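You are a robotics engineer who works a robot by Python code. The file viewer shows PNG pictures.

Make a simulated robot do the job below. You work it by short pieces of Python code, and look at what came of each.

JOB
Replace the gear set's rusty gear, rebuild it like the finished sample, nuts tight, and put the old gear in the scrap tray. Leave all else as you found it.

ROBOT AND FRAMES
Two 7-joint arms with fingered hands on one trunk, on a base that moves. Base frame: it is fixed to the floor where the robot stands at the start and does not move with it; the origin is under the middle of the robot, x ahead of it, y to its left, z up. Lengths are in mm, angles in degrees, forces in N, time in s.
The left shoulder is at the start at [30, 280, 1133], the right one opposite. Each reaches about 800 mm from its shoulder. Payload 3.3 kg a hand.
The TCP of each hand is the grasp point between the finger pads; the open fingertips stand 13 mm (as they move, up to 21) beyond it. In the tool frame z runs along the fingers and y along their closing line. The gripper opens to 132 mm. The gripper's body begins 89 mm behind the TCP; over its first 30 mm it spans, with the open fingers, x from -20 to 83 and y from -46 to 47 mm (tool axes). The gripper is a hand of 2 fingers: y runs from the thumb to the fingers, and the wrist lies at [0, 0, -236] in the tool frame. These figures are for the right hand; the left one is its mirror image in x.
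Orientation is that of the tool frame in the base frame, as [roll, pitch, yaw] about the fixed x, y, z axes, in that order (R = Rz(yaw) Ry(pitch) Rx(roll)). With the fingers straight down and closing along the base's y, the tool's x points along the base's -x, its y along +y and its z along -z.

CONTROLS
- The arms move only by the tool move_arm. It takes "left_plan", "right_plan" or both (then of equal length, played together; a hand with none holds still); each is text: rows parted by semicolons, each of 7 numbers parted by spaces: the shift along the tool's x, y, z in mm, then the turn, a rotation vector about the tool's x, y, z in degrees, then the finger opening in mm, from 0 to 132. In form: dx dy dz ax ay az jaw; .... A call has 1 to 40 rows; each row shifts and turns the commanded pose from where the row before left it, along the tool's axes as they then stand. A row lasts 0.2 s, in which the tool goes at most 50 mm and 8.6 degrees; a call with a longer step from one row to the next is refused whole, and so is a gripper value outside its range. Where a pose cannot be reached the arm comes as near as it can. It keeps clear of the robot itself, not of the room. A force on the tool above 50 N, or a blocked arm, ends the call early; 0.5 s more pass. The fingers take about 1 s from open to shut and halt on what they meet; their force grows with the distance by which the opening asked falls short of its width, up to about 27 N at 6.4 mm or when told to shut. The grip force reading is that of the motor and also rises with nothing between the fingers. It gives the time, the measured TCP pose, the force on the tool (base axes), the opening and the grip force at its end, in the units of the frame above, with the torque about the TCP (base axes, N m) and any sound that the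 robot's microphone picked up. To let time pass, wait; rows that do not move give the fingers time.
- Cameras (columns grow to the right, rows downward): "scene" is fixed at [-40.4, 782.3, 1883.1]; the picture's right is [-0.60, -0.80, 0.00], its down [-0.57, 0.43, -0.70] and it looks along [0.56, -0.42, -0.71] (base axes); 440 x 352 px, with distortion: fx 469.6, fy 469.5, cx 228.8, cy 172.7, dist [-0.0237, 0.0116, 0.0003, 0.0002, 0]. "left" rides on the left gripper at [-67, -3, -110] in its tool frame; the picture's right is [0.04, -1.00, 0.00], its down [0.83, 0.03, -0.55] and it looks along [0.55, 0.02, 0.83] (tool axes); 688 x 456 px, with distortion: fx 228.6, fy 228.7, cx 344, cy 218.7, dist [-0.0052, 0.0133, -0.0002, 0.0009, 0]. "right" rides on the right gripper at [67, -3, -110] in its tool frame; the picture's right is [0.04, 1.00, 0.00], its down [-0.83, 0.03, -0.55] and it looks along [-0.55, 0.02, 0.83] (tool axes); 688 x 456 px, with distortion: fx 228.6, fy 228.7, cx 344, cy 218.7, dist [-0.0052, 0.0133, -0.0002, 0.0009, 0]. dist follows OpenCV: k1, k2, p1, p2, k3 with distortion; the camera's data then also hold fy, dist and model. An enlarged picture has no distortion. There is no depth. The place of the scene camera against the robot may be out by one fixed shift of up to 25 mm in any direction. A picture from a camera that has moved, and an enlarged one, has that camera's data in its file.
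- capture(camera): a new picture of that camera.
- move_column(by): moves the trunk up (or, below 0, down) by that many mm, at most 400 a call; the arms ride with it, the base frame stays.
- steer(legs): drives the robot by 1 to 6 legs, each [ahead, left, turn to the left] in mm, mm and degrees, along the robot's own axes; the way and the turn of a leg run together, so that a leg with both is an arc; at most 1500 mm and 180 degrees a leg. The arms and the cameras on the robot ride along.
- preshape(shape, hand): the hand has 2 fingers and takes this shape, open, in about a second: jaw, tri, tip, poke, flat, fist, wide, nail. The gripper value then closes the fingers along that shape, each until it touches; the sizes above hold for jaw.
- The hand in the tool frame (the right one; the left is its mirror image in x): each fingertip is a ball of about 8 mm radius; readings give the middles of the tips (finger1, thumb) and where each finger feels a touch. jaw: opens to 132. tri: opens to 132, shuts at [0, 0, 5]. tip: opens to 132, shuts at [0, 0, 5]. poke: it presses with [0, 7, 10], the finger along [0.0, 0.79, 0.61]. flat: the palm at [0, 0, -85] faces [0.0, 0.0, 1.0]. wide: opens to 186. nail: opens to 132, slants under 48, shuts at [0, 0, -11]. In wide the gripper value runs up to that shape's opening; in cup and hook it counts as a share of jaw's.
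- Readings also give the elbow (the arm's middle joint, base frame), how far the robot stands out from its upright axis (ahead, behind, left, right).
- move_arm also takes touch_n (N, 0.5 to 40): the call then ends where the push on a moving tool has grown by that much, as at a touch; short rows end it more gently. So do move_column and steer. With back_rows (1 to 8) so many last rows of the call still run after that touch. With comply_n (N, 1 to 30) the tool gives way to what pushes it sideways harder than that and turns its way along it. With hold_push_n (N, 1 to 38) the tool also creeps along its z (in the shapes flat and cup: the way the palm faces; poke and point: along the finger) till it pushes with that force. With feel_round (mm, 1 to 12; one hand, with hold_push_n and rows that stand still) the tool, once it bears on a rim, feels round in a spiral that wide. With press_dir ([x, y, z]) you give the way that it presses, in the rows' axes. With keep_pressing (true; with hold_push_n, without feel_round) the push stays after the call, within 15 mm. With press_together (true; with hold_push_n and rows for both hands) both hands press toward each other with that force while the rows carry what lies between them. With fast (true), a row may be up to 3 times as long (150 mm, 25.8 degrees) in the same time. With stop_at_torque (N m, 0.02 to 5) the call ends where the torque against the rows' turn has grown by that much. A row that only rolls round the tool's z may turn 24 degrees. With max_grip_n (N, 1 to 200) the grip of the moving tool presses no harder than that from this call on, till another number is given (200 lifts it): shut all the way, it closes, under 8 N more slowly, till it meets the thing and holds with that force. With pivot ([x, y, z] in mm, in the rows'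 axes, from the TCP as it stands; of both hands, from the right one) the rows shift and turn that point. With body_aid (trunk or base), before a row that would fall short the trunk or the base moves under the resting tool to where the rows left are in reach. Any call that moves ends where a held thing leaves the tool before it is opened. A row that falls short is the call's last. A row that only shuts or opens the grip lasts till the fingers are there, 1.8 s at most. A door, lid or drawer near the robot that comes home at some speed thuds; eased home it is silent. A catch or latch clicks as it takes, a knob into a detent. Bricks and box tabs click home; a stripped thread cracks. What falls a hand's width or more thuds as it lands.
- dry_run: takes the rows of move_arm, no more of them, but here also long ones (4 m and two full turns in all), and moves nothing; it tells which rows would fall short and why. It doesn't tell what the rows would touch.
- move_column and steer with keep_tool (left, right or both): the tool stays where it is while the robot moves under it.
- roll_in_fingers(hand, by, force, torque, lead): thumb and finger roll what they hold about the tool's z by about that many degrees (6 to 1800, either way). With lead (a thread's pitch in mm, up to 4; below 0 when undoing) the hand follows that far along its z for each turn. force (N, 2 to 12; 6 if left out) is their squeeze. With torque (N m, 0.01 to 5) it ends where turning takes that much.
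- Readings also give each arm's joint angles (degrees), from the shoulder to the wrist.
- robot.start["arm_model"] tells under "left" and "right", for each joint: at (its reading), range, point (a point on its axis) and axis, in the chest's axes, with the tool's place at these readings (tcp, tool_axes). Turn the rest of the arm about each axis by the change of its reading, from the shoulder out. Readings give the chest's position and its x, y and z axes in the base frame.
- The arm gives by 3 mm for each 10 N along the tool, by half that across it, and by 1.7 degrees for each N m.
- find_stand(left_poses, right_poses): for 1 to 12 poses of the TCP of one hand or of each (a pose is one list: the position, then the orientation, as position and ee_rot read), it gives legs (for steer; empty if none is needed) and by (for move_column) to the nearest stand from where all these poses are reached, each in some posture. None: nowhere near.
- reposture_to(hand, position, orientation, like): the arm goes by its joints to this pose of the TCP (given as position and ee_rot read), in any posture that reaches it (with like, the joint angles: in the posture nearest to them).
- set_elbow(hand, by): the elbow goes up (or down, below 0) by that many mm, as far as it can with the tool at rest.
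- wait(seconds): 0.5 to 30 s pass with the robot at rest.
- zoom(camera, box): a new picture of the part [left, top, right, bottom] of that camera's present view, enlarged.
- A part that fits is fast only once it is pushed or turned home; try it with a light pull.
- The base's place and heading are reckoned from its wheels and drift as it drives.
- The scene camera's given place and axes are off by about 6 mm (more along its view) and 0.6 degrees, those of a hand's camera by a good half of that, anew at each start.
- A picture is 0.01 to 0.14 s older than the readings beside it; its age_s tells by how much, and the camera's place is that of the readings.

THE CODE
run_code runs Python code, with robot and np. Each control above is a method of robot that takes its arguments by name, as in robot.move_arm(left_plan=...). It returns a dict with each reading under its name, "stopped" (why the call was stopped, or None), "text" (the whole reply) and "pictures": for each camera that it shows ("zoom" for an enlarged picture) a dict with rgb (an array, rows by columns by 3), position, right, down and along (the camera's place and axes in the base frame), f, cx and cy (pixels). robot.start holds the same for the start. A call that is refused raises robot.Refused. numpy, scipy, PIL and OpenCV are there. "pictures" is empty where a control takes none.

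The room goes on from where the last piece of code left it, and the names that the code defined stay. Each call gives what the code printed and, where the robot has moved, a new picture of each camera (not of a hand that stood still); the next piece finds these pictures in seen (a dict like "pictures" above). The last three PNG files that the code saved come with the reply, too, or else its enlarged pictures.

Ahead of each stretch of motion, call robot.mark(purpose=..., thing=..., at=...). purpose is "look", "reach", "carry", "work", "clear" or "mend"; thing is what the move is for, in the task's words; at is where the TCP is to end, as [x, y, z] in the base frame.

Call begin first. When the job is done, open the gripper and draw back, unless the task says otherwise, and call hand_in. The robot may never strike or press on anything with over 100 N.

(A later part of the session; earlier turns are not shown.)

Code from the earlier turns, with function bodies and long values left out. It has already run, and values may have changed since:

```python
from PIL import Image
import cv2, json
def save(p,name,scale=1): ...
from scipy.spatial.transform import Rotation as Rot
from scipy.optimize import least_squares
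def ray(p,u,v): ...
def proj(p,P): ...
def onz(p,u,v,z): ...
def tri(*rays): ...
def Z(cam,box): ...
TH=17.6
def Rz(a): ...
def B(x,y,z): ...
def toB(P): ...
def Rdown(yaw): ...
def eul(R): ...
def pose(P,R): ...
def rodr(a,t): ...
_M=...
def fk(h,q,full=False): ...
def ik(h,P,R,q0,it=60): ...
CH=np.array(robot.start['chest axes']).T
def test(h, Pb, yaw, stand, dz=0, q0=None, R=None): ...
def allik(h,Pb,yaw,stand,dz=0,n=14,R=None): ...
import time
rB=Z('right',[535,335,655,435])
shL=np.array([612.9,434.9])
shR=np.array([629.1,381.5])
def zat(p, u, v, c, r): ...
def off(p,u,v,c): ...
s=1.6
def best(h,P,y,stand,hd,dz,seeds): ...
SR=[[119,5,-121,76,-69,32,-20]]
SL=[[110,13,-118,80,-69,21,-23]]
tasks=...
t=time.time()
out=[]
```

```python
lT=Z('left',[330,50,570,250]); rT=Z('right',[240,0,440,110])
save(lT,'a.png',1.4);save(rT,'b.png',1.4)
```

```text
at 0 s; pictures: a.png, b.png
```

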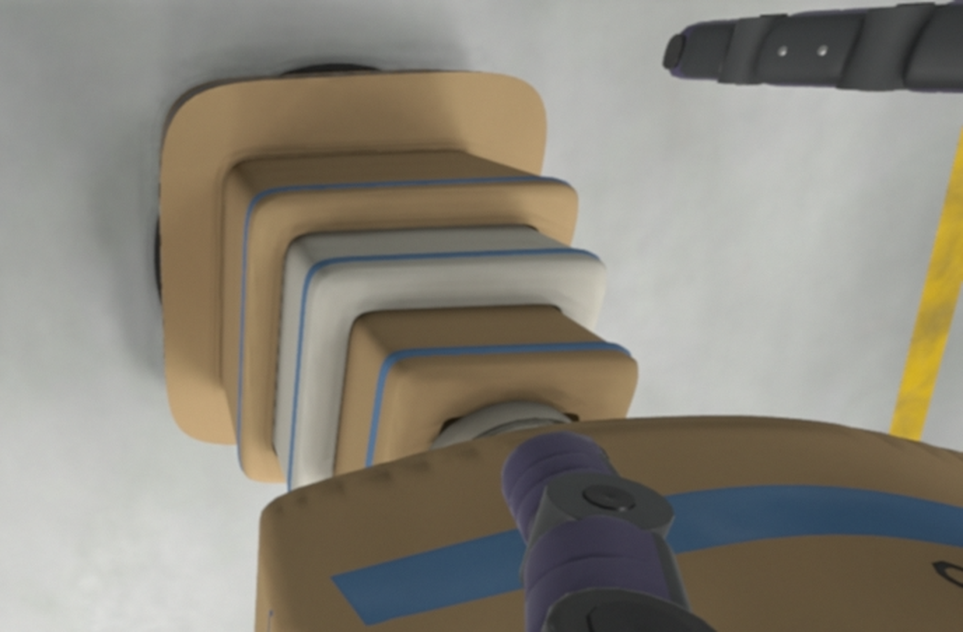

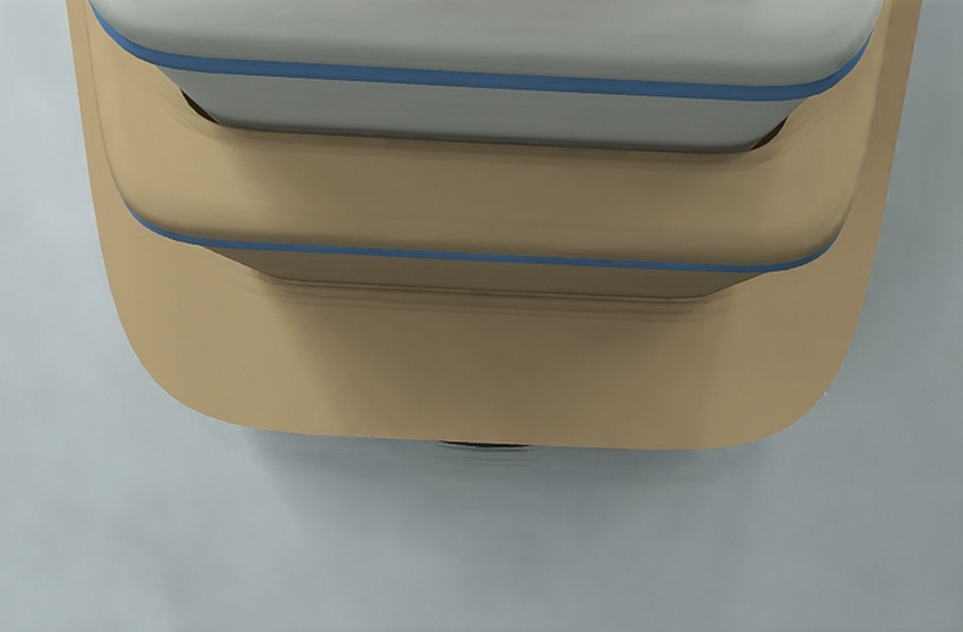

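```python
s=1.4
def xz(r1,r2):
    (o1,d1),(o2,d2)=r1,r2
    t=np.linalg.solve(np.array([[d1[0],-d2[0]],[d1[2],-d2[2]]]),[o2[0]-o1[0],o2[2]-o1[2]])
    return o1+d1*t[0],o2+d2*t[1]
print('base',xz(ray(lT,400/s,72/s),ray(rT,490/s,441/s)))
print('box1',xz(ray(lT,430/s,181/s),ray(rT,490/s,259/s)))
print('box2',xz(ray(lT,470/s,253/s),ray(rT,490/s,84/s)))
for z in (700,800,900):
    print(z,'box3',onz(lT,380/s,352/s,z),onz(lT,635/s,350/s,z),'chest',onz(lT,680/s,416/s,z),onz(lT,262/s,510/s,z))
tasks=[('gTop','right',(712,232,1060),90),('gLow','right',(712,176,920),90),('nutL','right',(712,294,1020),30),('nutL2','right',(712,294,1020),90),('nutR','right',(712,117,1000),70),('new','right',(694,-251,875),30),('park','right',(700,-50,875),90),
('wr','left',(690,560,865),90),('wL','left',(660,380,990),120),('wR','left',(635,181,990),140),('wR2','left',(614,134,990),170)]
out=[]
for X in (360,390):
  for Y in (200,220,240,260,280):
    for hd in (-8,0,8):
      for dz in (50,120,200):
        ms=[best(h,P,y,(X,Y),hd,dz,SR if h=='right' else SL)[0] for n,h,P,y in tasks]
        out.append((round(min(ms)),X,Y,hd,dz,np.round(ms).astype(int).tolist()))
for o in sorted(out,reverse=True)[:16]: print(o)
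```

```text
base (array([254.9, -46. , 186.3]), array([254.9,   4.2, 186.3]))
box1 (array([171.3,  -8.1, 465.7]), array([171.3,   3.9, 465.7]))
box2 (array([135. ,  -2.8, 607.6]), array([135. ,   4. , 607.6]))
700 box3 [ 84.8  91.  700. ] [  78.2 -109.2  700. ] chest [  19.5 -165.   700. ] [-58.1 177.3 700. ]
800 box3 [121.7 122.2 800. ] [116.3 -41.9 800. ] chest [ 68.2 -87.6 800. ] [  4.6 193.  800. ]
900 box3 [158.6 153.4 900. ] [154.4  25.5 900. ] chest [116.9 -10.2 900. ] [ 67.2 208.6 900. ]
(-37, 390, 220, 0, 50, [10, 19, -37, -37, 20, 3, 14, 11, 11, 6, -29])
(-44, 390, 260, -8, 50, [9, 18, -41, -41, 20, 8, 15, 5, 7, 5, -44])
(-55, 390, 220, 0, 120, [10, 18, -41, -41, 20, 11, 15, 14, 11, 4, -55])
(-57, 390, 200, 8, 50, [15, 20, 1, 1, 20, -57, 6, 13, 19, 4, -50])
(-58, 360, 200, 8, 50, [13, 20, -8, -7, 19, -14, 13, 13, 19, 3, -58])
(-62, 360, 220, 0, 50, [7, 19, -62, -62, 19, 6, 14, 11, 19, 6, -30])
(-65, 390, 260, -8, 120, [9, 17, -47, -47, 20, 13, 16, 13, 6, 3, -65])
(-65, 360, 220, 0, 120, [8, 18, -65, -65, 19, 12, 16, 14, 18, 4, -49])
(-67, 390, 240, 0, 50, [14, 20, 1, 1, 19, 2, 13, 12, 14, 3, -67])
(-70, 360, 240, 0, 50, [11, 19, -20, -20, 19, 5, 13, 12, 19, 2, -70])
(-72, 390, 220, 0, 200, [9, 17, -52, -52, 19, 21, 18, 19, 16, 2, -72])
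(-72, 360, 260, -8, 50, [5, 16, -72, -72, 19, 9, 15, 10, 14, 6, -40])
(-77, 360, 220, 0, 200, [8, 16, -77, -77, 18, 20, 18, 19, 18, 3, -64])
(-78, 390, 200, 8, 120, [15, 19, 1, 1, 20, 10, 14, 15, 18, 1, -78])
(-78, 360, 260, -8, 120, [6, 16, -78, -78, 19, 14, 16, 13, 13, 4, -55])
(-79, 390, 200, 0, 50, [5, 16, -79, -79, 20, 4, 15, 9, 9, 10, 1])
at 0 s; pictures: none, as the robot has not moved
```

```python
def wpose(nutY,a,L=90):
    return (712-L*np.sin(np.radians(a)),nutY+L*np.cos(np.radians(a)),990),90+a
for X,Y in ((345,80),(345,110),(345,140)):
  for dz in (100,150,200):
    print(X,Y,dz,'R',[round(best('left',*wpose(117,a),(X,Y),0,dz,SL)[0]) for a in (35,60,90,120,150)],'L',[round(best('left',*wpose(294,a),(X,Y),0,dz,SL)[0]) for a in (-30,0,30,60,90,120)],'pick',round(best('left',(690,565,865),96,(X,Y),0,dz,SL)[0]))
tasks=[('gTop','right',(712,232,1060),90),('gLow','right',(712,176,920),90),('nutL','right',(712,294,1020),30),('nutL2','right',(712,294,1020),90),('nutR','right',(712,117,1000),70),('new','right',(694,-251,875),30),('park','right',(700,-50,875),90),('H','right',(786,-220,890),90)]
for X,Y in ((345,270),(345,290),(345,310)):
  for dz in (100,150,200):
    print(X,Y,dz,[round(best(h,P,y,(X,Y),0,dz,SR)[0]) for n,h,P,y in tasks])
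m,q1=best('left',(690,590,1080),96,(345,110),0,150,SL);print(q1)
q0=_M['left']['at']
for t in np.linspace(0,1,11):
    p,r,pts,_=fk('left',q0+(q1-q0)*t,True);print(p,pts[3],r[:,2].round(2))
```

```text
345 80 100 R [20, 21, 19, 11, 4] L [12, 12, 12, 8, 7, 14] pick 11
345 80 150 R [19, 20, 18, 10, 4] L [13, 13, 13, 10, 9, 15] pick 16
345 80 200 R [19, 19, 16, 9, 3] L [15, 14, 14, 14, 13, 17] pick 21
345 110 100 R [21, 21, 14, 5, -26] L [13, 13, 14, 9, 9, 18] pick 12
345 110 150 R [20, 20, 12, 4, -32] L [14, 14, 14, 11, 11, 18] pick 16
345 110 200 R [19, 19, 11, 3, -42] L [15, 15, 15, 15, 15, 17] pick 21
345 140 100 R [21, 16, 8, -8, -98] L [14, 14, 15, 11, 13, 19] pick 12
345 140 150 R [20, 15, 7, -17, -107] L [15, 15, 16, 13, 14, 18] pick 16
345 140 200 R [19, 14, 6, -25, -121] L [16, 16, 16, 17, 18, 17] pick 20
345 270 100 [17, 18, 4, 4, 18, 10, 14, 11]
345 270 150 [17, 18, 4, 4, 18, 15, 16, 15]
345 270 200 [17, 17, 4, 4, 18, 20, 18, 18]
345 290 100 [19, 18, 9, 9, 17, 10, 14, 11]
345 290 150 [19, 18, 8, 8, 17, 15, 16, 14]
345 290 200 [19, 17, 8, 8, 17, 21, 19, 18]
345 310 100 [19, 18, 13, 13, 16, 10, 13, 11]
345 310 150 [19, 18, 13, 13, 17, 15, 16, 14]
345 310 200 [19, 17, 12, 12, 17, 21, 19, 21]
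[ 143.4   60.8 -139.3   99.1  -84.    21.5  -54.8]
[205.4 263.6  23.7] [ 37.3 418.  257.7] [ 0.1  0.  -1. ]
[223.7 325.8  38.3] [-13.8 459.4 229.2] [ 0.2 -0.1 -1. ]
[230.9 383.6  31.4] [-48.7 497.  184.6] [ 0.3 -0.3 -0.9]
[238.5 423.8   2. ] [-62.2 528.3 131.6] [ 0.4 -0.4 -0.8]
[254.  439.2 -41.5] [-53.1 551.6  79.9] [ 0.4 -0.5 -0.8]
[276.6 430.5 -87.9] [-24.5 565.8  39. ] [ 0.4 -0.6 -0.7]
[ 300.1  407.6 -129.6] [ 16.5 570.9  16.2] [ 0.3 -0.6 -0.7]
[ 319.1  386.7 -163.9] [ 60.8 567.6  14.7] [ 0.2 -0.6 -0.8]
[ 332.5  385.  -189.3] [ 99.1 557.6  34.1] [ 0.1 -0.5 -0.9]
[ 341.8  415.2 -199.9] [123.4 542.5  70.1] [ 0.1 -0.3 -1. ]
[ 344.4  480.3 -184.8] [128.4 523.7 116.2] [ 0.1  0.  -1. ]
at 0 s; pictures: none, as the robot has not moved
```

```python
def show(r,hs=('left','right')):
    global st
    st=r
    print('stopped:',r['stopped'],'t',r['clock'])
    for h in hs:
        R=Rot.from_euler('xyz',r[h+'_ee_rot'],degrees=True).as_matrix()
        Rb=Rz(-TH)@R
        print(h,'B',toB(r[h+'_position']),'yaw %.1f'%np.degrees(np.arctan2(-Rb[1,0],-Rb[0,0])),'z',(Rb[:,2]*57.3)[:2],'F',toB(r[h+'_force']),'T',np.round(toB(r[h+'_wrist_torque'])*1000),'open',r[h+'_opening'],'gf',r[h+'_gripper_force'],'q',np.round(r[h+'_joint angles']))
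    known=set(robot.start.keys())
    for k in r:
        if k not in known: print('  +',k,r[k])
    return r
P=B(345,100,0)
robot.mark(purpose='reach',thing='wrench',at=B(690,570,865).tolist())
r=show(robot.move_column(by=170))
d=Rz(-TH/2)@(P-np.array([2.3,4.7,0]))
r=show(robot.steer(legs=[[float(d[0]),float(d[1]),TH-0.1]]))
print(r['text'])
print(toB(r['robot x, y, heading'][:2]+[0]) if isinstance(r['robot x, y, heading'],list) else toB(np.r_[r['robot x, y, heading'][:2],0]))
```

```text
stopped: None t 2.5
left B [ 292.3  187.7 1312.1] yaw -17.6 z [-0.3 -0. ] F [ 0.3 -0.1  0.5] T [  3.  10. -10.] open 131.9 gf 0.1 q [  -6.  147.   60.  120.  -83.   69. -109.]
right B [ 275.6  -70.2 1154.7] yaw -17.5 z [-0.2 -0. ] F [-0.5  0.7 -0.7] T [ -3. -10. -10.] open 132.2 gf 0.0 q [123. -12. -89.  90. -84.  32. 104.]
stopped: None t 5.5
left B [ 553.7  367.9 1314.5] yaw 0.3 z [ 0.  -0.1] F [-0.4  0.2 -0.5] T [  3.  10. -30.] open 131.9 gf 0.2 q [  -5.  147.   61.  120.  -83.   69. -109.]
right B [ 617.5  117.1 1155.7] yaw 0.3 z [ 0. -0.] F [ 0.   0.1 -0.8] T [-32.  -0. -20.] open 132.2 gf 0.0 q [123. -11. -89.  90. -84.  32. 104.]
clock: 5.5
left_position: [416.5, 518.1, 1314.5]
left_ee_rot: [-179.9, 0.0, -162.1]
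left_force: [-0.5, 0.1, -0.5]
left_wrist_torque: [0.0, 0.01, -0.03]
left_opening: 131.9
left_gripper_force: 0.2
left_shape: jaw
left_fingertips: [[0.3, 74.1, 5.4], [-0.8, -75.5, 4.5]]
left_joint angles: [-5.4, 146.8, 60.6, 119.6, -83.4, 69.0, -109.1]
left_elbow: [215.2, 617.4, 1558.7]
right_position: [553.2, 298.3, 1155.7]
right_ee_rot: [-180.0, 0.0, -162.1]
right_force: [0.0, 0.1, -0.8]
right_wrist_torque: [-0.03, -0.01, -0.02]
right_opening: 132.2
right_gripper_force: 0.0
right_shape: jaw
right_fingertips: [[-0.2, 73.5, 5.7], [0.5, -74.1, 5.5]]
right_joint angles: [123.4, -11.4, -88.8, 90.3, -83.7, 32.2, 103.8]
right_elbow: [593.2, 91.3, 1458.8]
trunk travel left (down, up): [-585.0, 176.0]
robot x, y, heading: [289.6, 197.8, 17.9]
stands out: [327.0, 291.0, 490.0, 340.0]
chest position: [292.5, 199.9, 1304.4]
chest axes: [[0.9513, 0.3081, -0.0078], [-0.3081, 0.9514, -0.0008], [0.0072, 0.0031, 1.0]]
[335.9 101.    0. ]
at 5 s; pictures: scene, right, left
```

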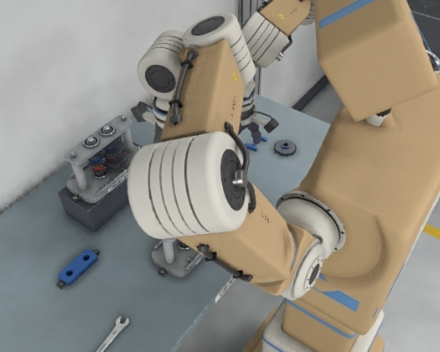

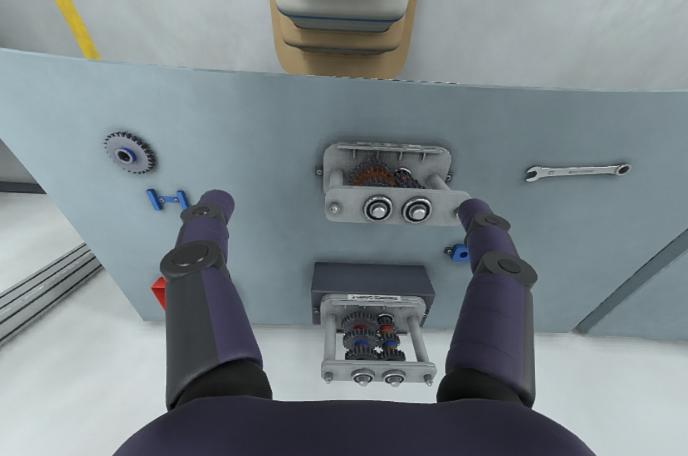

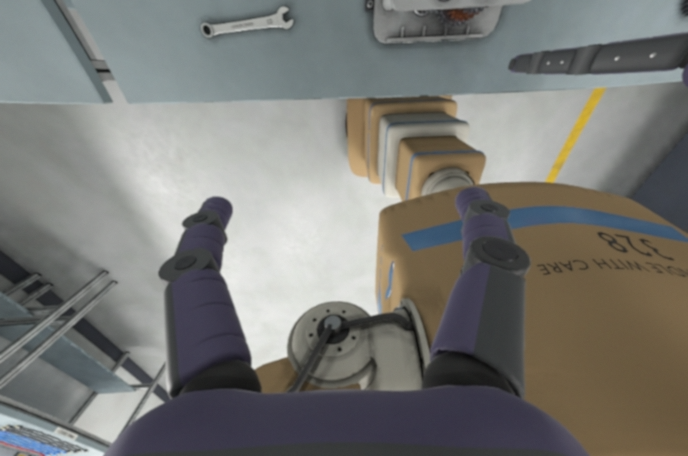

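```python
R1=seen['right'];L1=seen['left'];S1=seen['scene']
r1W=Z('right',[518,150,638,195]); l1W=Z('left',[192,0,302,50]); r1S=Z('right',[308,135,478,235]); r1P=Z('right',[310,290,445,390])
r1G=Z('right',[95,120,205,220]); l1S=Z('left',[360,0,510,55])
print([p['rgb'].shape for p in (r1W,l1W,r1S,r1P)])
def stack(ps,name,scale=1.5):
    save(np.vstack([p['rgb'] for p in ps]),name,scale)
stack([r1W,l1W],'a.png',1.5);save(r1S,'b.png',2);save(r1P,'c.png',2)
```

```text
[(452, 688, 3), (452, 688, 3), (452, 688, 3), (452, 688, 3)]
at 5 s; pictures: a.png, b.png, c.png
```

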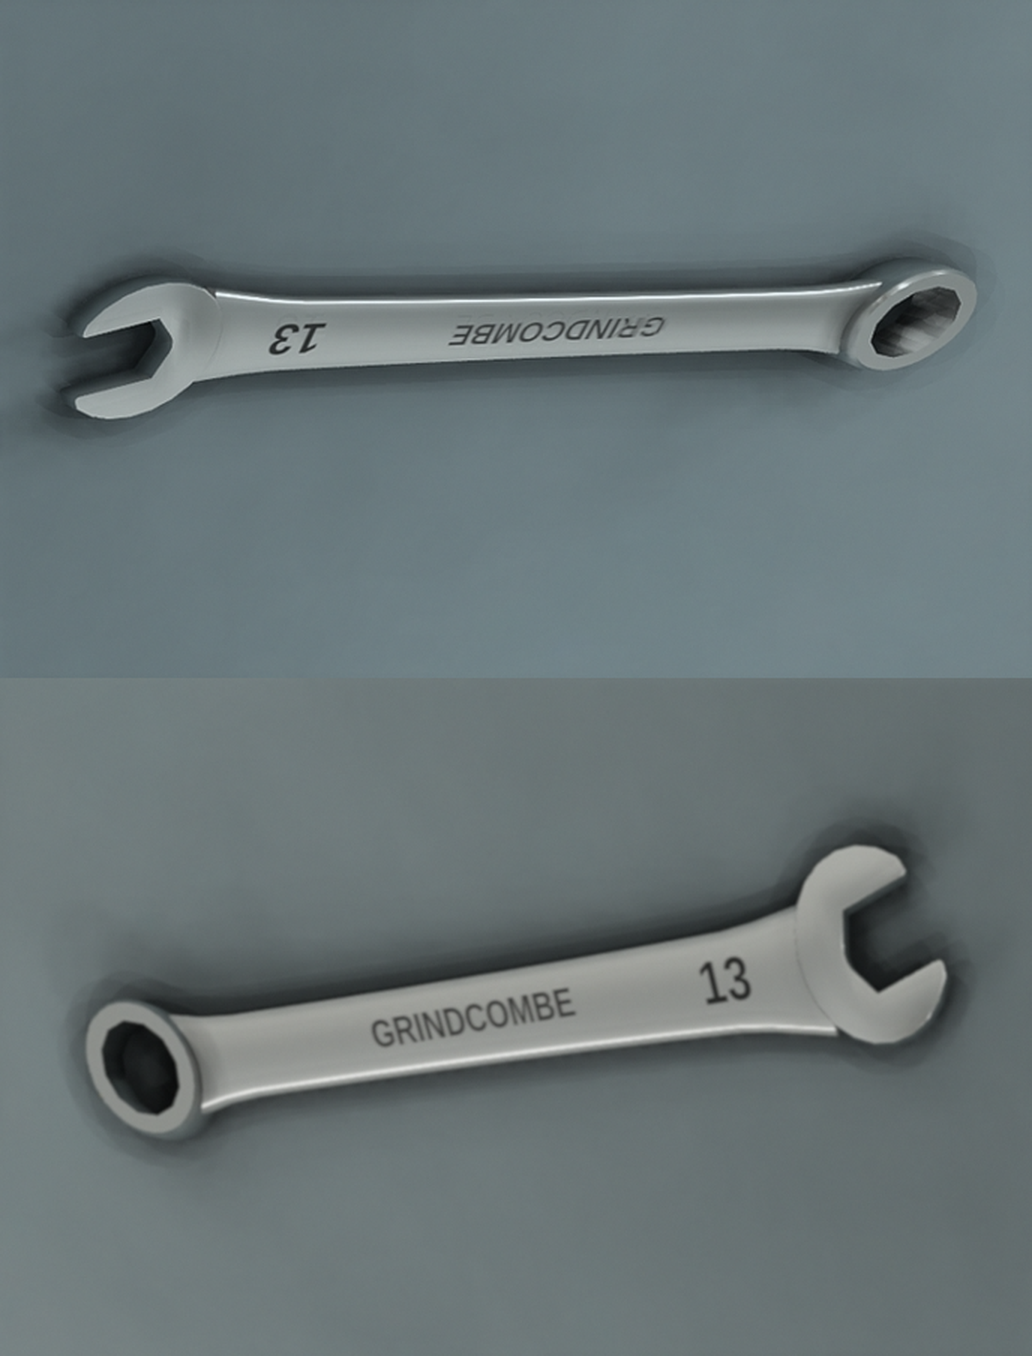

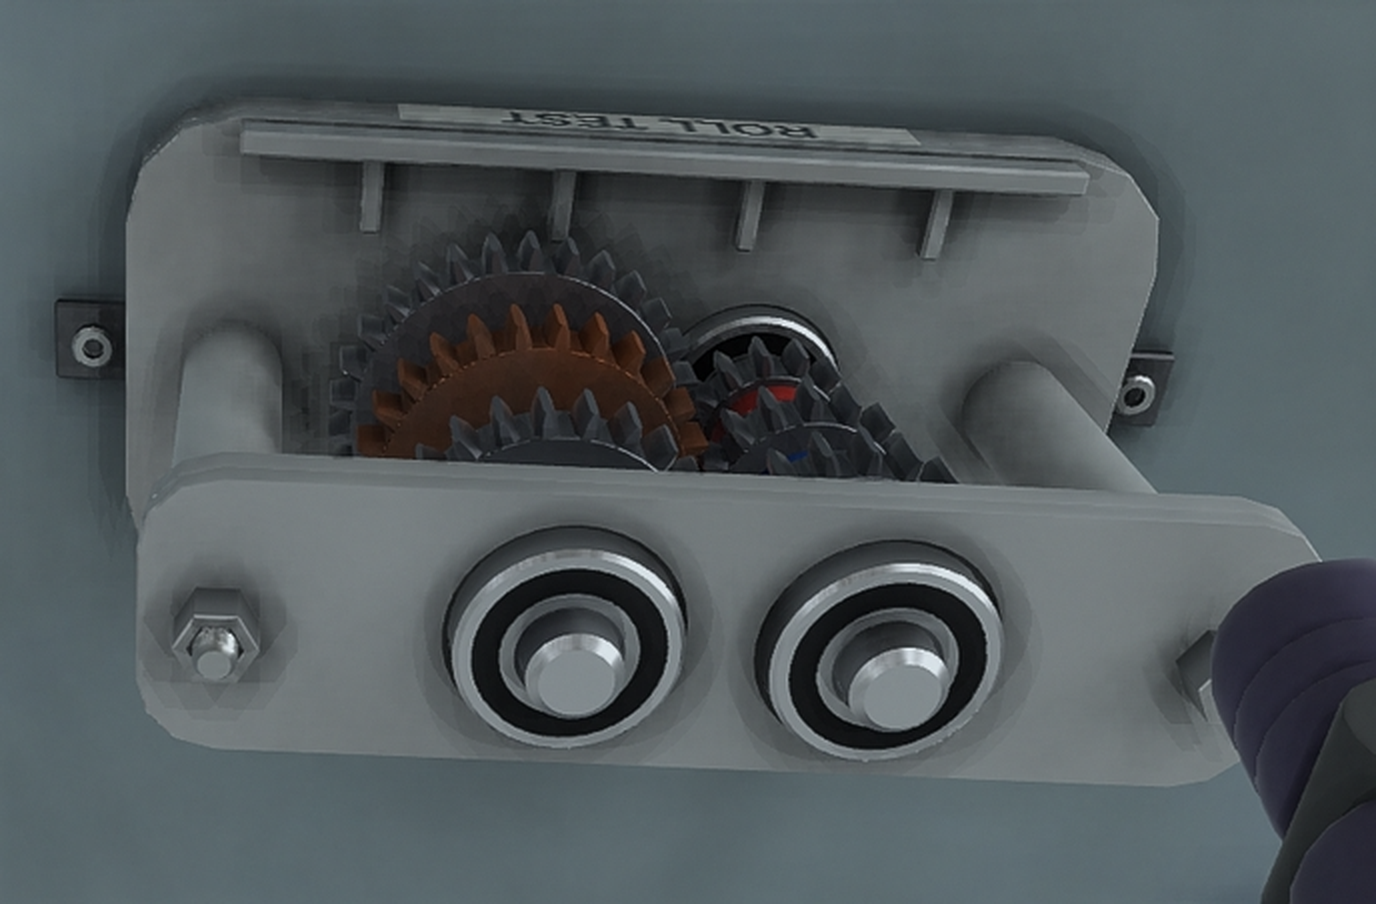

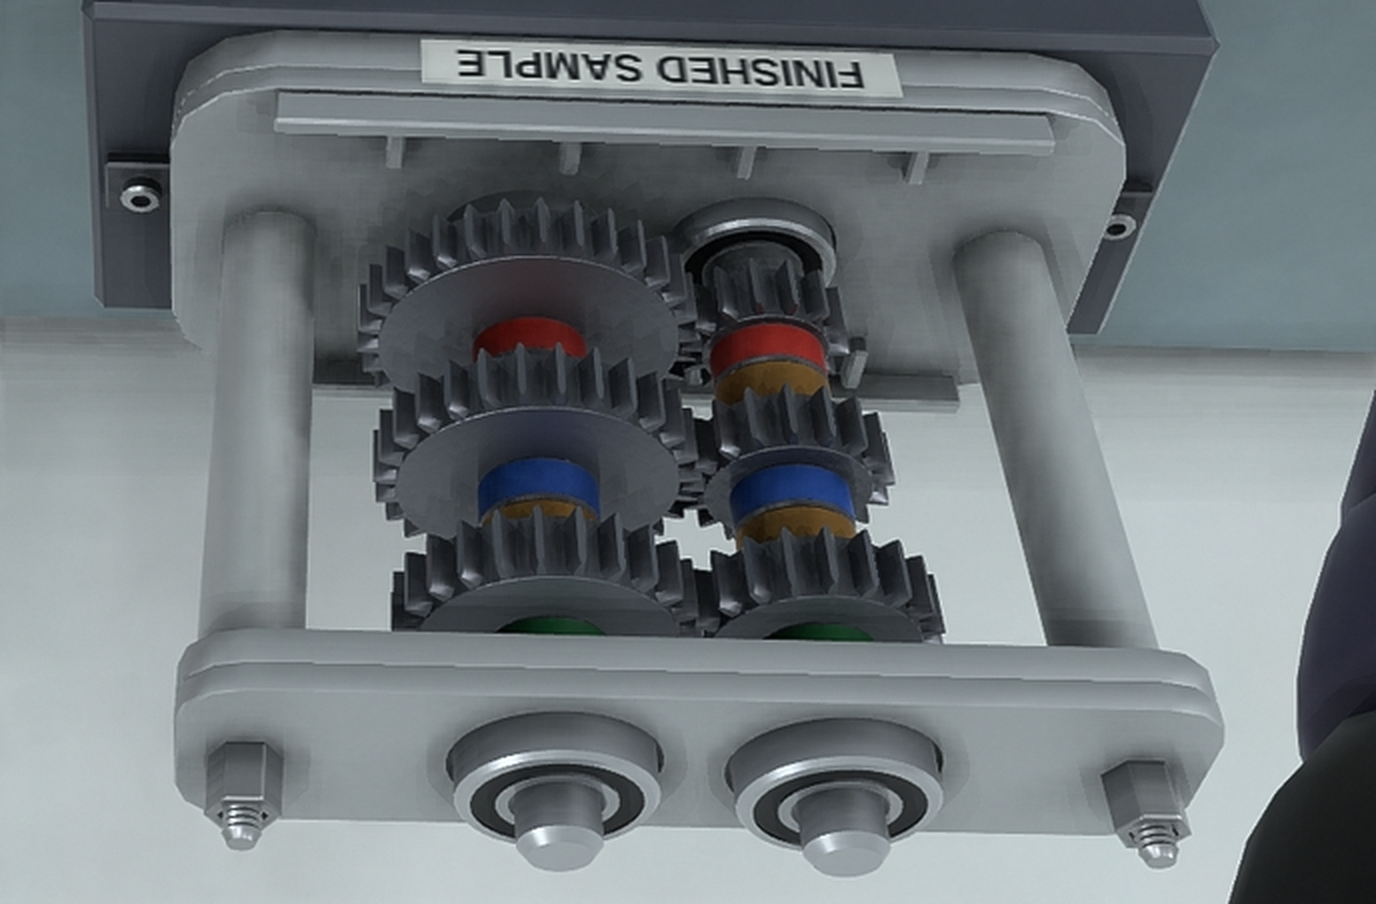

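```python
s=1.5;oy=678
def T2(n,a,b):
    P,e=tri(ray(r1W,a[0]/s,a[1]/s),ray(l1W,b[0]/s,(b[1]-oy)/s));print(n,toB(P),e);return P
T2('ring',(917,320),(139,1067))
T2('tipNear',(83,335),(944,962))
T2('tipFar',(76,398),(906,871))
T2('throatNear',(159,318),(878,992))
T2('throatFar',(152,375),(844,912))
T2('13',(298,338),(725,980))
T2('txt',(557,331),(474,1018))
for n,(u,v) in dict(e1=(470,978),e2=(480,1064),e3=(350,1000),e4=(350,1086),e5=(650,945),e6=(660,1036)).items(): print(n,toB(onz(l1W,u/s,(v-oy)/s,864)))
for n,(u,v,z) in dict(studR=(213,662,1002),shR=(573,685,1002),shL=(899,700,1002),scrR=(92,346,865),scrL=(1135,395,865),nutRc=(217,641,994)).items(): print(n,toB(onz(r1S,u/2,v/2,z)))
```

```text
ring [684.5 623.  868.5] [0.1, 0.1]
tipNear [695.4 459.7 866.9] [0.5, 0.5]
tipFar [708.9 464.9 866.9] [0.5, 0.5]
throatNear [691.4 473.6 866.4] [0.5, 0.5]
throatFar [703.4 478.  866.7] [0.4, 0.4]
13 [694.1 503.3 866.8] [0.4, 0.4]
txt [690.2 554.3 867.1] [0.3, 0.3]
e1 [696.3 554.5 864. ]
e2 [683.1 556.2 864. ]
e3 [693.8 579.3 864. ]
e4 [680.6 583.5 864. ]
e5 [699.9 517.7 864. ]
e6 [686.1 519.  864. ]
studR [ 712.7  110.5 1002. ]
shR [ 714.3  171.3 1002. ]
shL [ 714.7  226.8 1002. ]
scrR [713.5  77.7 865. ]
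scrL [714.1 319.6 865. ]
nutRc [713.4 110.9 994. ]
at 5 s; pictures: none, as the robot has not moved
```

```python
def RB(yaw): return Rdown(TH+yaw)
def ikw(h,P,R,q0=None,it=80):
    C=np.array(st['chest axes']).T;c=np.array(st['chest position'])
    return ik(h,C.T@(np.array(P)-c),C.T@R,st[h+'_joint angles'] if q0 is None else q0,it)
Pg=B(689.0,566,990)
q,e,mg=ikw('left',Pg,RB(94.6),[88,40,-108,76,-67,1,-53]);print(q,e,mg)
print(ikw('left',B(689,566,860),RB(94.6),q))
robot.mark(purpose='reach',thing='wrench',at=B(689,566,865).tolist())
r=show(robot.preshape(shape='nail',hand='left'),['left']);print(r['left_fingertips'])
r=show(robot.reposture_to(hand='left',position=Pg.tolist(),orientation=eul(RB(94.6)).tolist(),like=q.tolist()));print(r['left_fingertips'])
```

```text
[ 108.9   63.2 -119.9   96.4  -75.9    6.8  -53.9] 5.784460484966432e-13 8.051541230534255
(array([ 73.6,  59.6, -99.3,  82. , -65.3,  -5. , -63.7]), np.float64(2.648213349096448e-13), np.float64(18.702885992871643))
stopped: None t 6.4
left B [ 555.1  369.4 1313.7] yaw 0.3 z [-0.1 -0.1] F [-0.5  0.8 -0.4] T [-32.  -0.   0.] open 131.9 gf 0.1 q [  -6.  147.   60.  119.  -84.   69. -109.]
[[0.3, 74.1, 5.4], [-0.8, -75.5, 4.5]]
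stopped: None t 11.3
left B [689.1 566.8 989.2] yaw 94.6 z [-0.2  0.2] F [-0.   0.2 -0.4] T [ -9. -29.  30.] open 131.9 gf 0.1 q [ 107.   64. -115.   98.  -78.    5.  -53.]
right B [ 619.   119.  1156.6] yaw 0.3 z [-0.1 -0. ] F [-0.8 -0.2  0.1] T [-13.  -7.  10.] open 132.2 gf 0.0 q [123. -11. -89.  91. -84.  32. 104.]
[[0.3, 74.1, 5.4], [-0.8, -75.5, 4.5]]
at 11 s; pictures: scene, left
```

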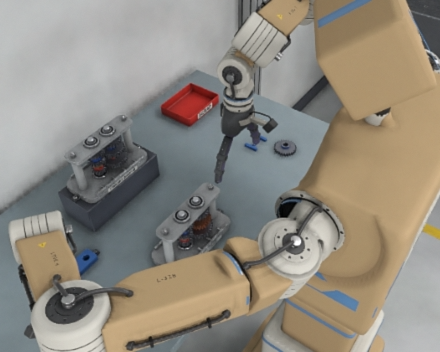

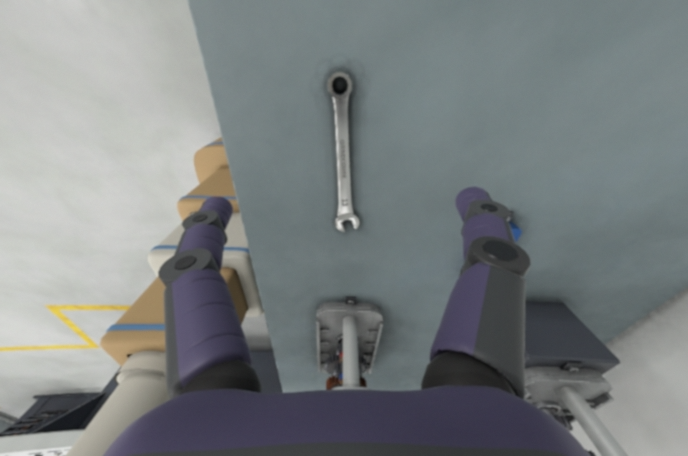

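```python
L2=seen['left'];st2=st
l2a=Z('left',[283,60,403,140]);l2b=Z('left',[288,170,408,250]);r2=Z('right',[530,130,688,290])
stack([l2a,l2b],'a.png',1.5);save(r2,'b.png',1.5)
l2f1=Z('left',[175,180,265,240]);l2f2=Z('left',[435,175,525,235]);stack([l2f1,l2f2],'c.png',1.2)
```

```text
at 11 s; pictures: a.png, b.png, c.png
```

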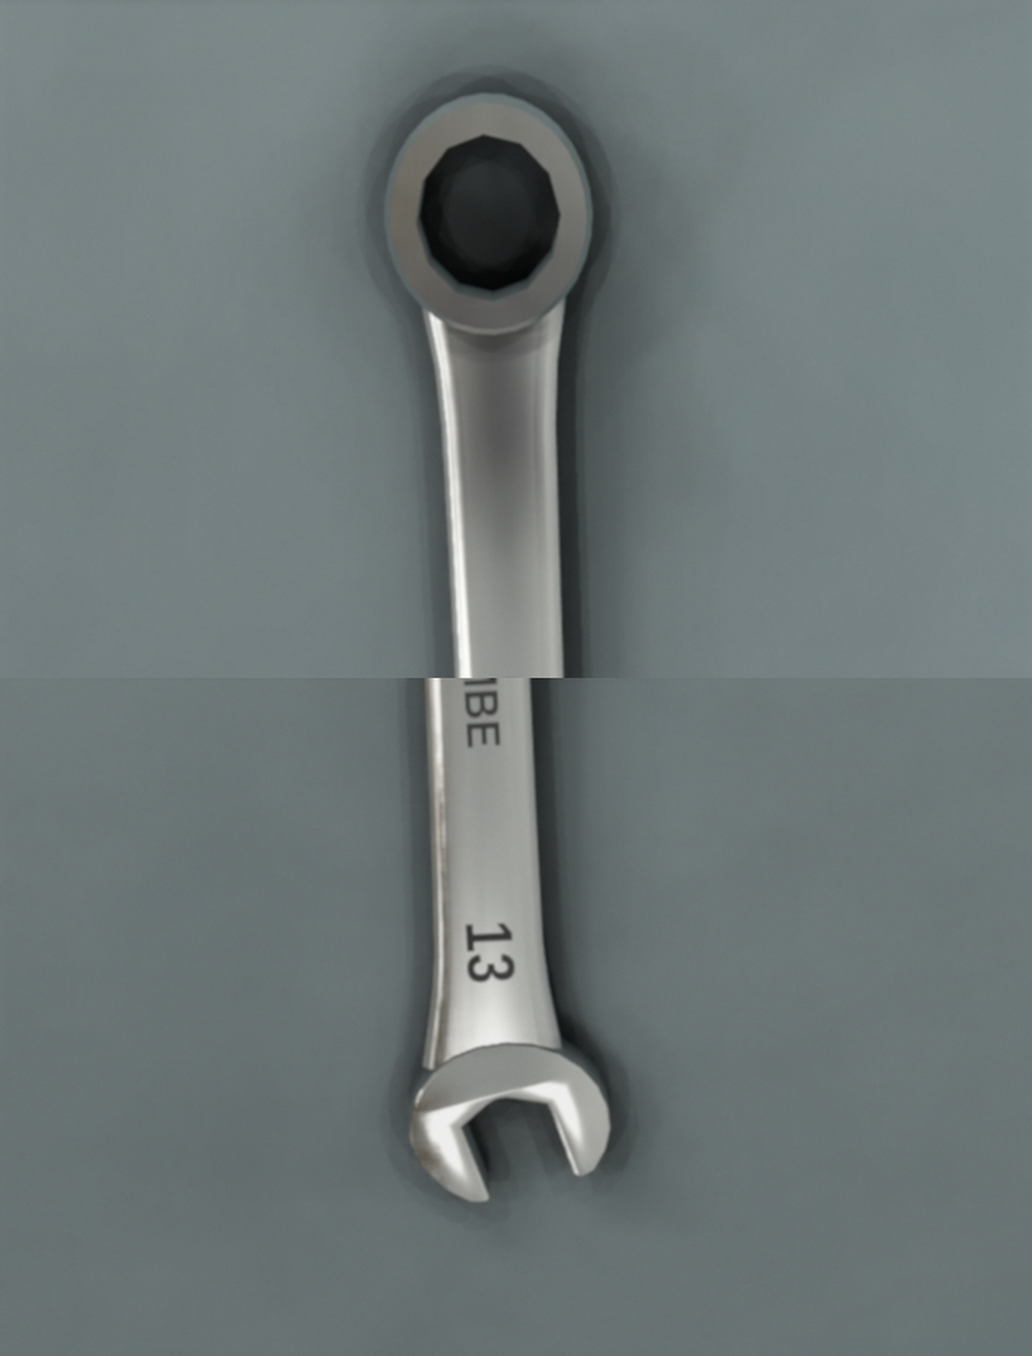

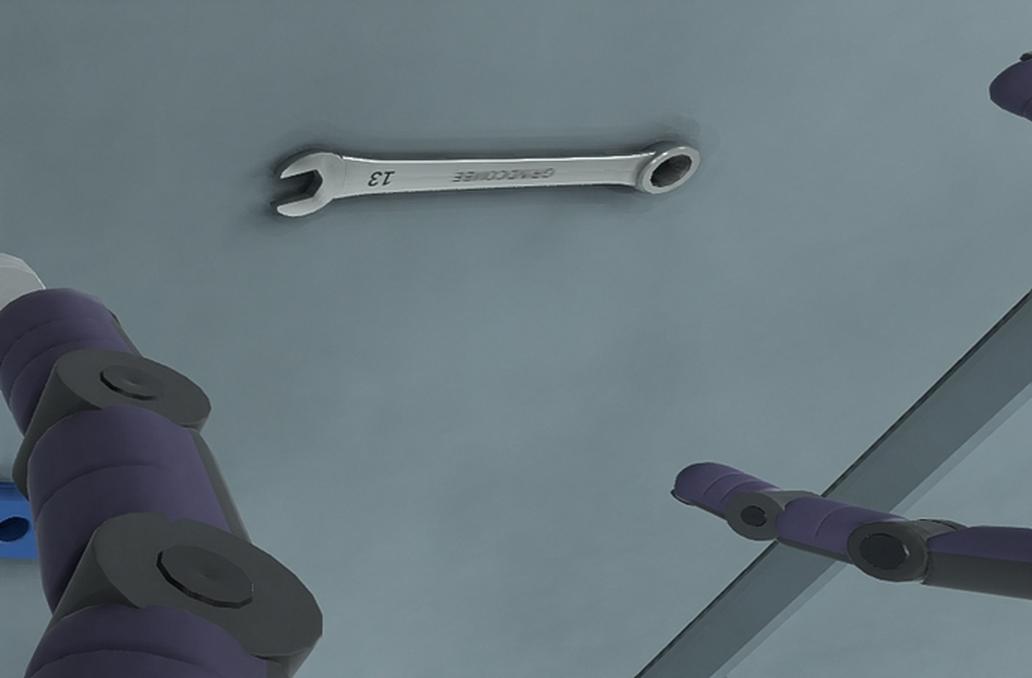

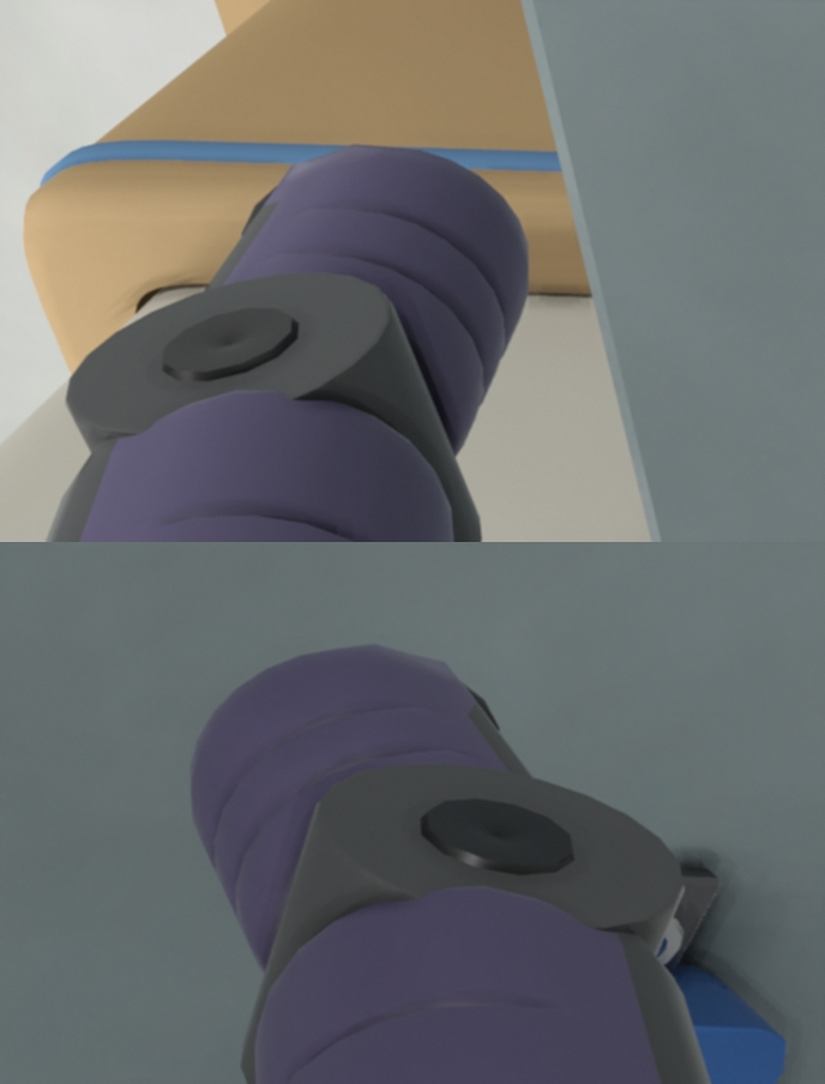

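```python
OBS=[]
def ob(cam,p,name,u,v,s=1.0,oy=0,w=1.0):
    OBS.append((cam,{k:x for k,x in p.items() if k!='rgb'},name,(u+.5)/s-.5,(v-oy+.5)/s-.5,w))
CAL={'left':np.zeros(6),'right':np.zeros(6),'scene':np.zeros(6)}
def cor(cam,p,d=None):
    d=CAL[cam] if d is None else d
    A=np.array([p['right'],p['down'],p['along']]).T
    U,_,V=np.linalg.svd(A);A=U@V
    A2=A@Rot.from_rotvec(np.radians(d[3:])).as_matrix()
    q=dict(p);q.update(position=np.array(p['position'])+A@d[:3],right=A2[:,0],down=A2[:,1],along=A2[:,2]);return q
FIX={}   # name -> (point, sigma)
def BA(verbose=True,obs=None):
    obs=OBS if obs is None else obs
    names=sorted({o[2] for o in obs});cams=['left','right','scene']
    P0=[]
    for n in names:
        rs=[ray(cor(o[0],o[1]),o[3],o[4]) for o in obs if o[2]==n]
        P0.append(FIX[n][0] if n in FIX else tri(*rs)[0])
    def res(x):
        out=[]
        for cam,p,n,u,v,w in obs:
            c=cor(cam,p,x[6*cams.index(cam):][:6]);P=x[18+3*names.index(n):][:3]
            o,d=ray(c,u,v);e=np.cross(P-o,d);dist=np.linalg.norm(P-o)
            out+=list(w*e/(0.25+dist*0.0008))
        for i,c in enumerate(cams):
            out+=list(x[6*i:6*i+3]/(2.5 if c!='scene' else 15))+list(x[6*i+3:6*i+6]/(0.3 if c!='scene' else .6))
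        for n in names:
            if n in FIX: out+=list((x[18+3*names.index(n):][:3]-FIX[n][0])/FIX[n][1])
        return np.array(out)
    sol=least_squares(res,np.r_[CAL['left'],CAL['right'],CAL['scene'],np.ravel(P0)],loss='soft_l1')
    x=sol.x
    for i,c in enumerate(cams): CAL[c]=x[6*i:6*i+6].copy()
    PT={n:x[18+3*i:][:3] for i,n in enumerate(names)}
    if verbose:
        for c in cams: print(c,np.array2string(CAL[c],precision=2))
        for n in names:
            es=[]
            for cam,p,m,u,v,w in obs:
                if m==n:
                    o,d=ray(cor(cam,p),u,v);es.append(cam[0]+'%.1f'%np.linalg.norm(np.cross(PT[n]-o,d)))
            print(' ',n,toB(PT[n]),' '.join(es))
    return PT
for n,a,b,c,pc in (('ring',(917,320),(139,1067),(489,216+678),l2a),('tipNear',(83,335),(944,962),(487,1199),l2b),('tipFar',(76,398),(906,871),(580,1175),l2b),('thNear',(159,318),(878,992),(454,1127),l2b),('thFar',(152,375),(844,912),(553,1101),l2b),('13',(298,338),(725,980),(489,953),l2b)):
    ob('right',r1W,n,*a,1.5);ob('left',l1W,n,*b,1.5,678);ob('left',pc,n,*c,1.5,678)
PT=BA()
def Rof(s,h): return Rot.from_euler('xyz',s[h+'_ee_rot'],degrees=True).as_matrix()
def Pof(s,h): return np.array(s[h+'_position'],float)
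def circ3(c,r,n=(0,0,1),k=48):
    n=np.array(n,float);n/=np.linalg.norm(n);a=np.cross(n,[1,0.01,0.02]);a/=np.linalg.norm(a);b=np.cross(n,a)
    t=np.linspace(0,2*np.pi,k+1);return np.array(c)+r*(np.outer(np.cos(t),a)+np.outer(np.sin(t),b))
def draw(p,curves,scale=1.5,cam=None,cols=None):
    im=np.array(Image.fromarray(p['rgb']).resize((int(p['rgb'].shape[1]*scale),int(p['rgb'].shape[0]*scale)),Image.LANCZOS))
    c=cor(cam,p) if cam else p
    for i,cv in enumerate(curves):
        uv=(np.atleast_2d(proj(c,cv))+.5)*scale-.5
        col=(255,0,0) if cols is None else cols[i]
        if len(uv)==1: cv2.drawMarker(im,tuple(np.round(uv[0]).astype(int).tolist()),col,cv2.MARKER_CROSS,12,1)
        else: cv2.polylines(im,[np.round(uv*16).astype(np.int32)],False,col,1,cv2.LINE_AA,4)
    return im
ims=[]
for p,t in ((l2f1,st['left_fingertips'][0]),(l2f2,st['left_fingertips'][1])):
    c=Pof(st,'left')+Rof(st,'left')@np.array(t)
    ims.append(draw(p,[circ3(c,8,c-p['position']),c],1.2,'left'))
save(np.vstack(ims),'a.png')
```

```text
left [ 0.24 -0.34 -0.64 -0.01  0.2  -0.09]
right [-0.63 -0.79 -0.1   0.09 -0.06  0.1 ]
scene [-0.  0.  0.  0. -0. -0.]
  13 [693.9 502.4 866.1] r0.1 l0.1 l0.1
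  ring [684.  620.9 869. ] r0.4 l0.5 l0.1
  thFar [703.9 477.5 865.1] r0.4 l0.5 l0.4
  thNear [690.6 472.6 865.8] r0.6 l0.6 l0.6
  tipFar [709.1 464.4 865.2] r0.1 l0.2 l0.1
  tipNear [695.4 459.2 865.1] r0.2 l0.2 l0.1
at 11 s; pictures: a.png
```

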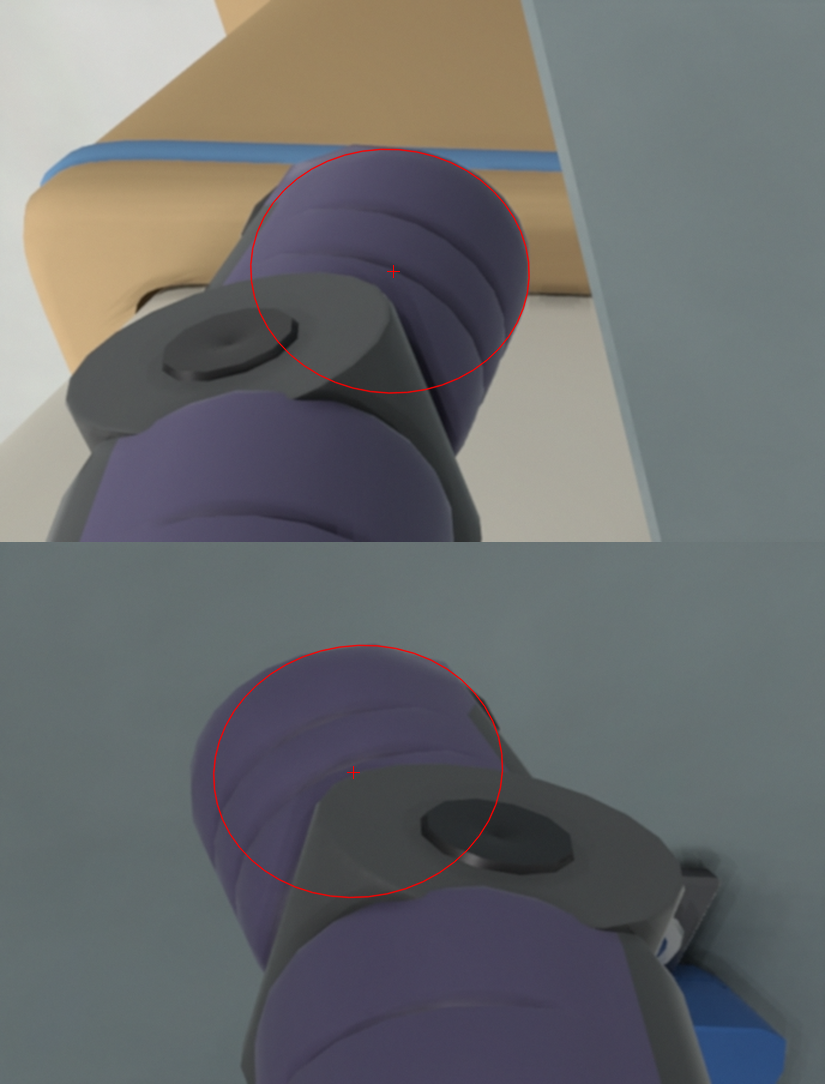

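```python
from scipy.spatial.transform import Slerp
from scipy.ndimage import gaussian_filter1d
def path(h,wps,v=35,w=7.5,blend=12,n=None,ease=True):
    """wps: list of (P,R,jaw); returns list of poses, one a row"""
    Ps=[Pof(st,h)];Rs=[Rof(st,h)];Js=[JAW[h]]
    for P,R,j in wps:
        Ps.append(Ps[-1] if P is None else np.array(P,float));Rs.append(Rs[-1] if R is None else R);Js.append(Js[-1] if j is None else j)
    Ps=np.array(Ps);rr=Rot.from_matrix(np.array(Rs))
    seg=[max(np.linalg.norm(Ps[i+1]-Ps[i])/v,np.degrees((rr[i].inv()*rr[i+1]).magnitude())/w,abs(Js[i+1]-Js[i])/26,1e-3) for i in range(len(wps))]
    T=np.r_[0,np.cumsum(seg)]
    tt=np.linspace(0,T[-1],600)
    D=np.array([np.interp(tt,T,Ps[:,k]) for k in range(3)]).T
    if blend and len(wps)>1:
        sg=blend/v/T[-1]*600/2;pad=int(4*sg)+2
        if pad<590:
            E=np.r_[2*D[0]-D[pad:0:-1],D,2*D[-1]-D[-2:-pad-2:-1]]
            D=gaussian_filter1d(E,sg,axis=0)[pad:-pad]
    N=n or int(np.ceil(T[-1]+(1.5 if ease and T[-1]>1 else 0)))
    N=max(N,1)
    sp=np.ones(N)
    if ease and N>=4: sp[0]=sp[-1]=0.4;sp[1]=sp[-2]=0.85
    u=np.clip(np.cumsum(sp)/sp.sum()*T[-1],0,T[-1])
    sl=Slerp(T,rr)
    return [(np.array([np.interp(x,tt,D[:,k]) for k in range(3)]),sl(x).as_matrix(),float(np.interp(x,T,Js))) for x in u]
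def rows(h,poses):
    P=Pof(st,h);R=Rof(st,h);out=[]
    for p,r,j in poses:
        d=R.T@(p-P);a=Rot.from_matrix(R.T@r).as_rotvec(degrees=True)
        out.append('%.2f %.2f %.2f %.3f %.3f %.3f %.1f'%(*d,*a,j));P,R=p,r
    return '; '.join(out)
JAW={'left':132,'right':132}
def go(h,wps,v=35,w=7.5,blend=12,n=None,dry=False,ease=True,hold=0,**kw):
    ps=path(h,wps,v,w,blend,n,ease);ps+= [ps[-1]]*hold
    pl=rows(h,ps)
    if dry:
        print(len(ps),robot.dry_run(**{h+'_plan':pl})['text']);return
    r=robot.move_arm(**{h+'_plan':pl},**kw);JAW[h]=ps[-1][2]
    return show(r,[h])
def go2(wl,wr,dry=False,v=35,w=7.5,blend=12,**kw):
    n=max(len(path('left',wl,v,w,blend)),len(path('right',wr,v,w,blend)))
    pl=path('left',wl,v,w,blend,n);pr=path('right',wr,v,w,blend,n)
    a=dict(left_plan=rows('left',pl),right_plan=rows('right',pr))
    if dry: print(n,robot.dry_run(**a)['text']);return
    r=robot.move_arm(**a,**kw);JAW['left']=pl[-1][2];JAW['right']=pr[-1][2]
    return show(r)
r=go('left',[(B(688.6,566,880),RB(94.7),26)],v=25)
print(r['left_fingertips'])
l3=Z('left',[270,130,420,260]);r3=Z('right',[530,140,660,230]);save(l3,'a.png',1.5);save(r3,'b.png',1.5)
```

```text
stopped: None t 13.1
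left B [688.6 564.6 880.4] yaw 94.6 z [ 0.2 -0.2] F [ 0.6 -0.5  0.1] T [-22.  -3. -30.] open 48.4 gf 0.1 q [  90.   60. -120.   89.  -59.    0.  -56.]
  + left joints allow a turn about the tool's z of [120.0, -230.0]
[[0.7, 24.8, -9.9], [0.5, -37.4, -4.0]]
at 13 s; pictures: scene, left, a.png, b.png
```

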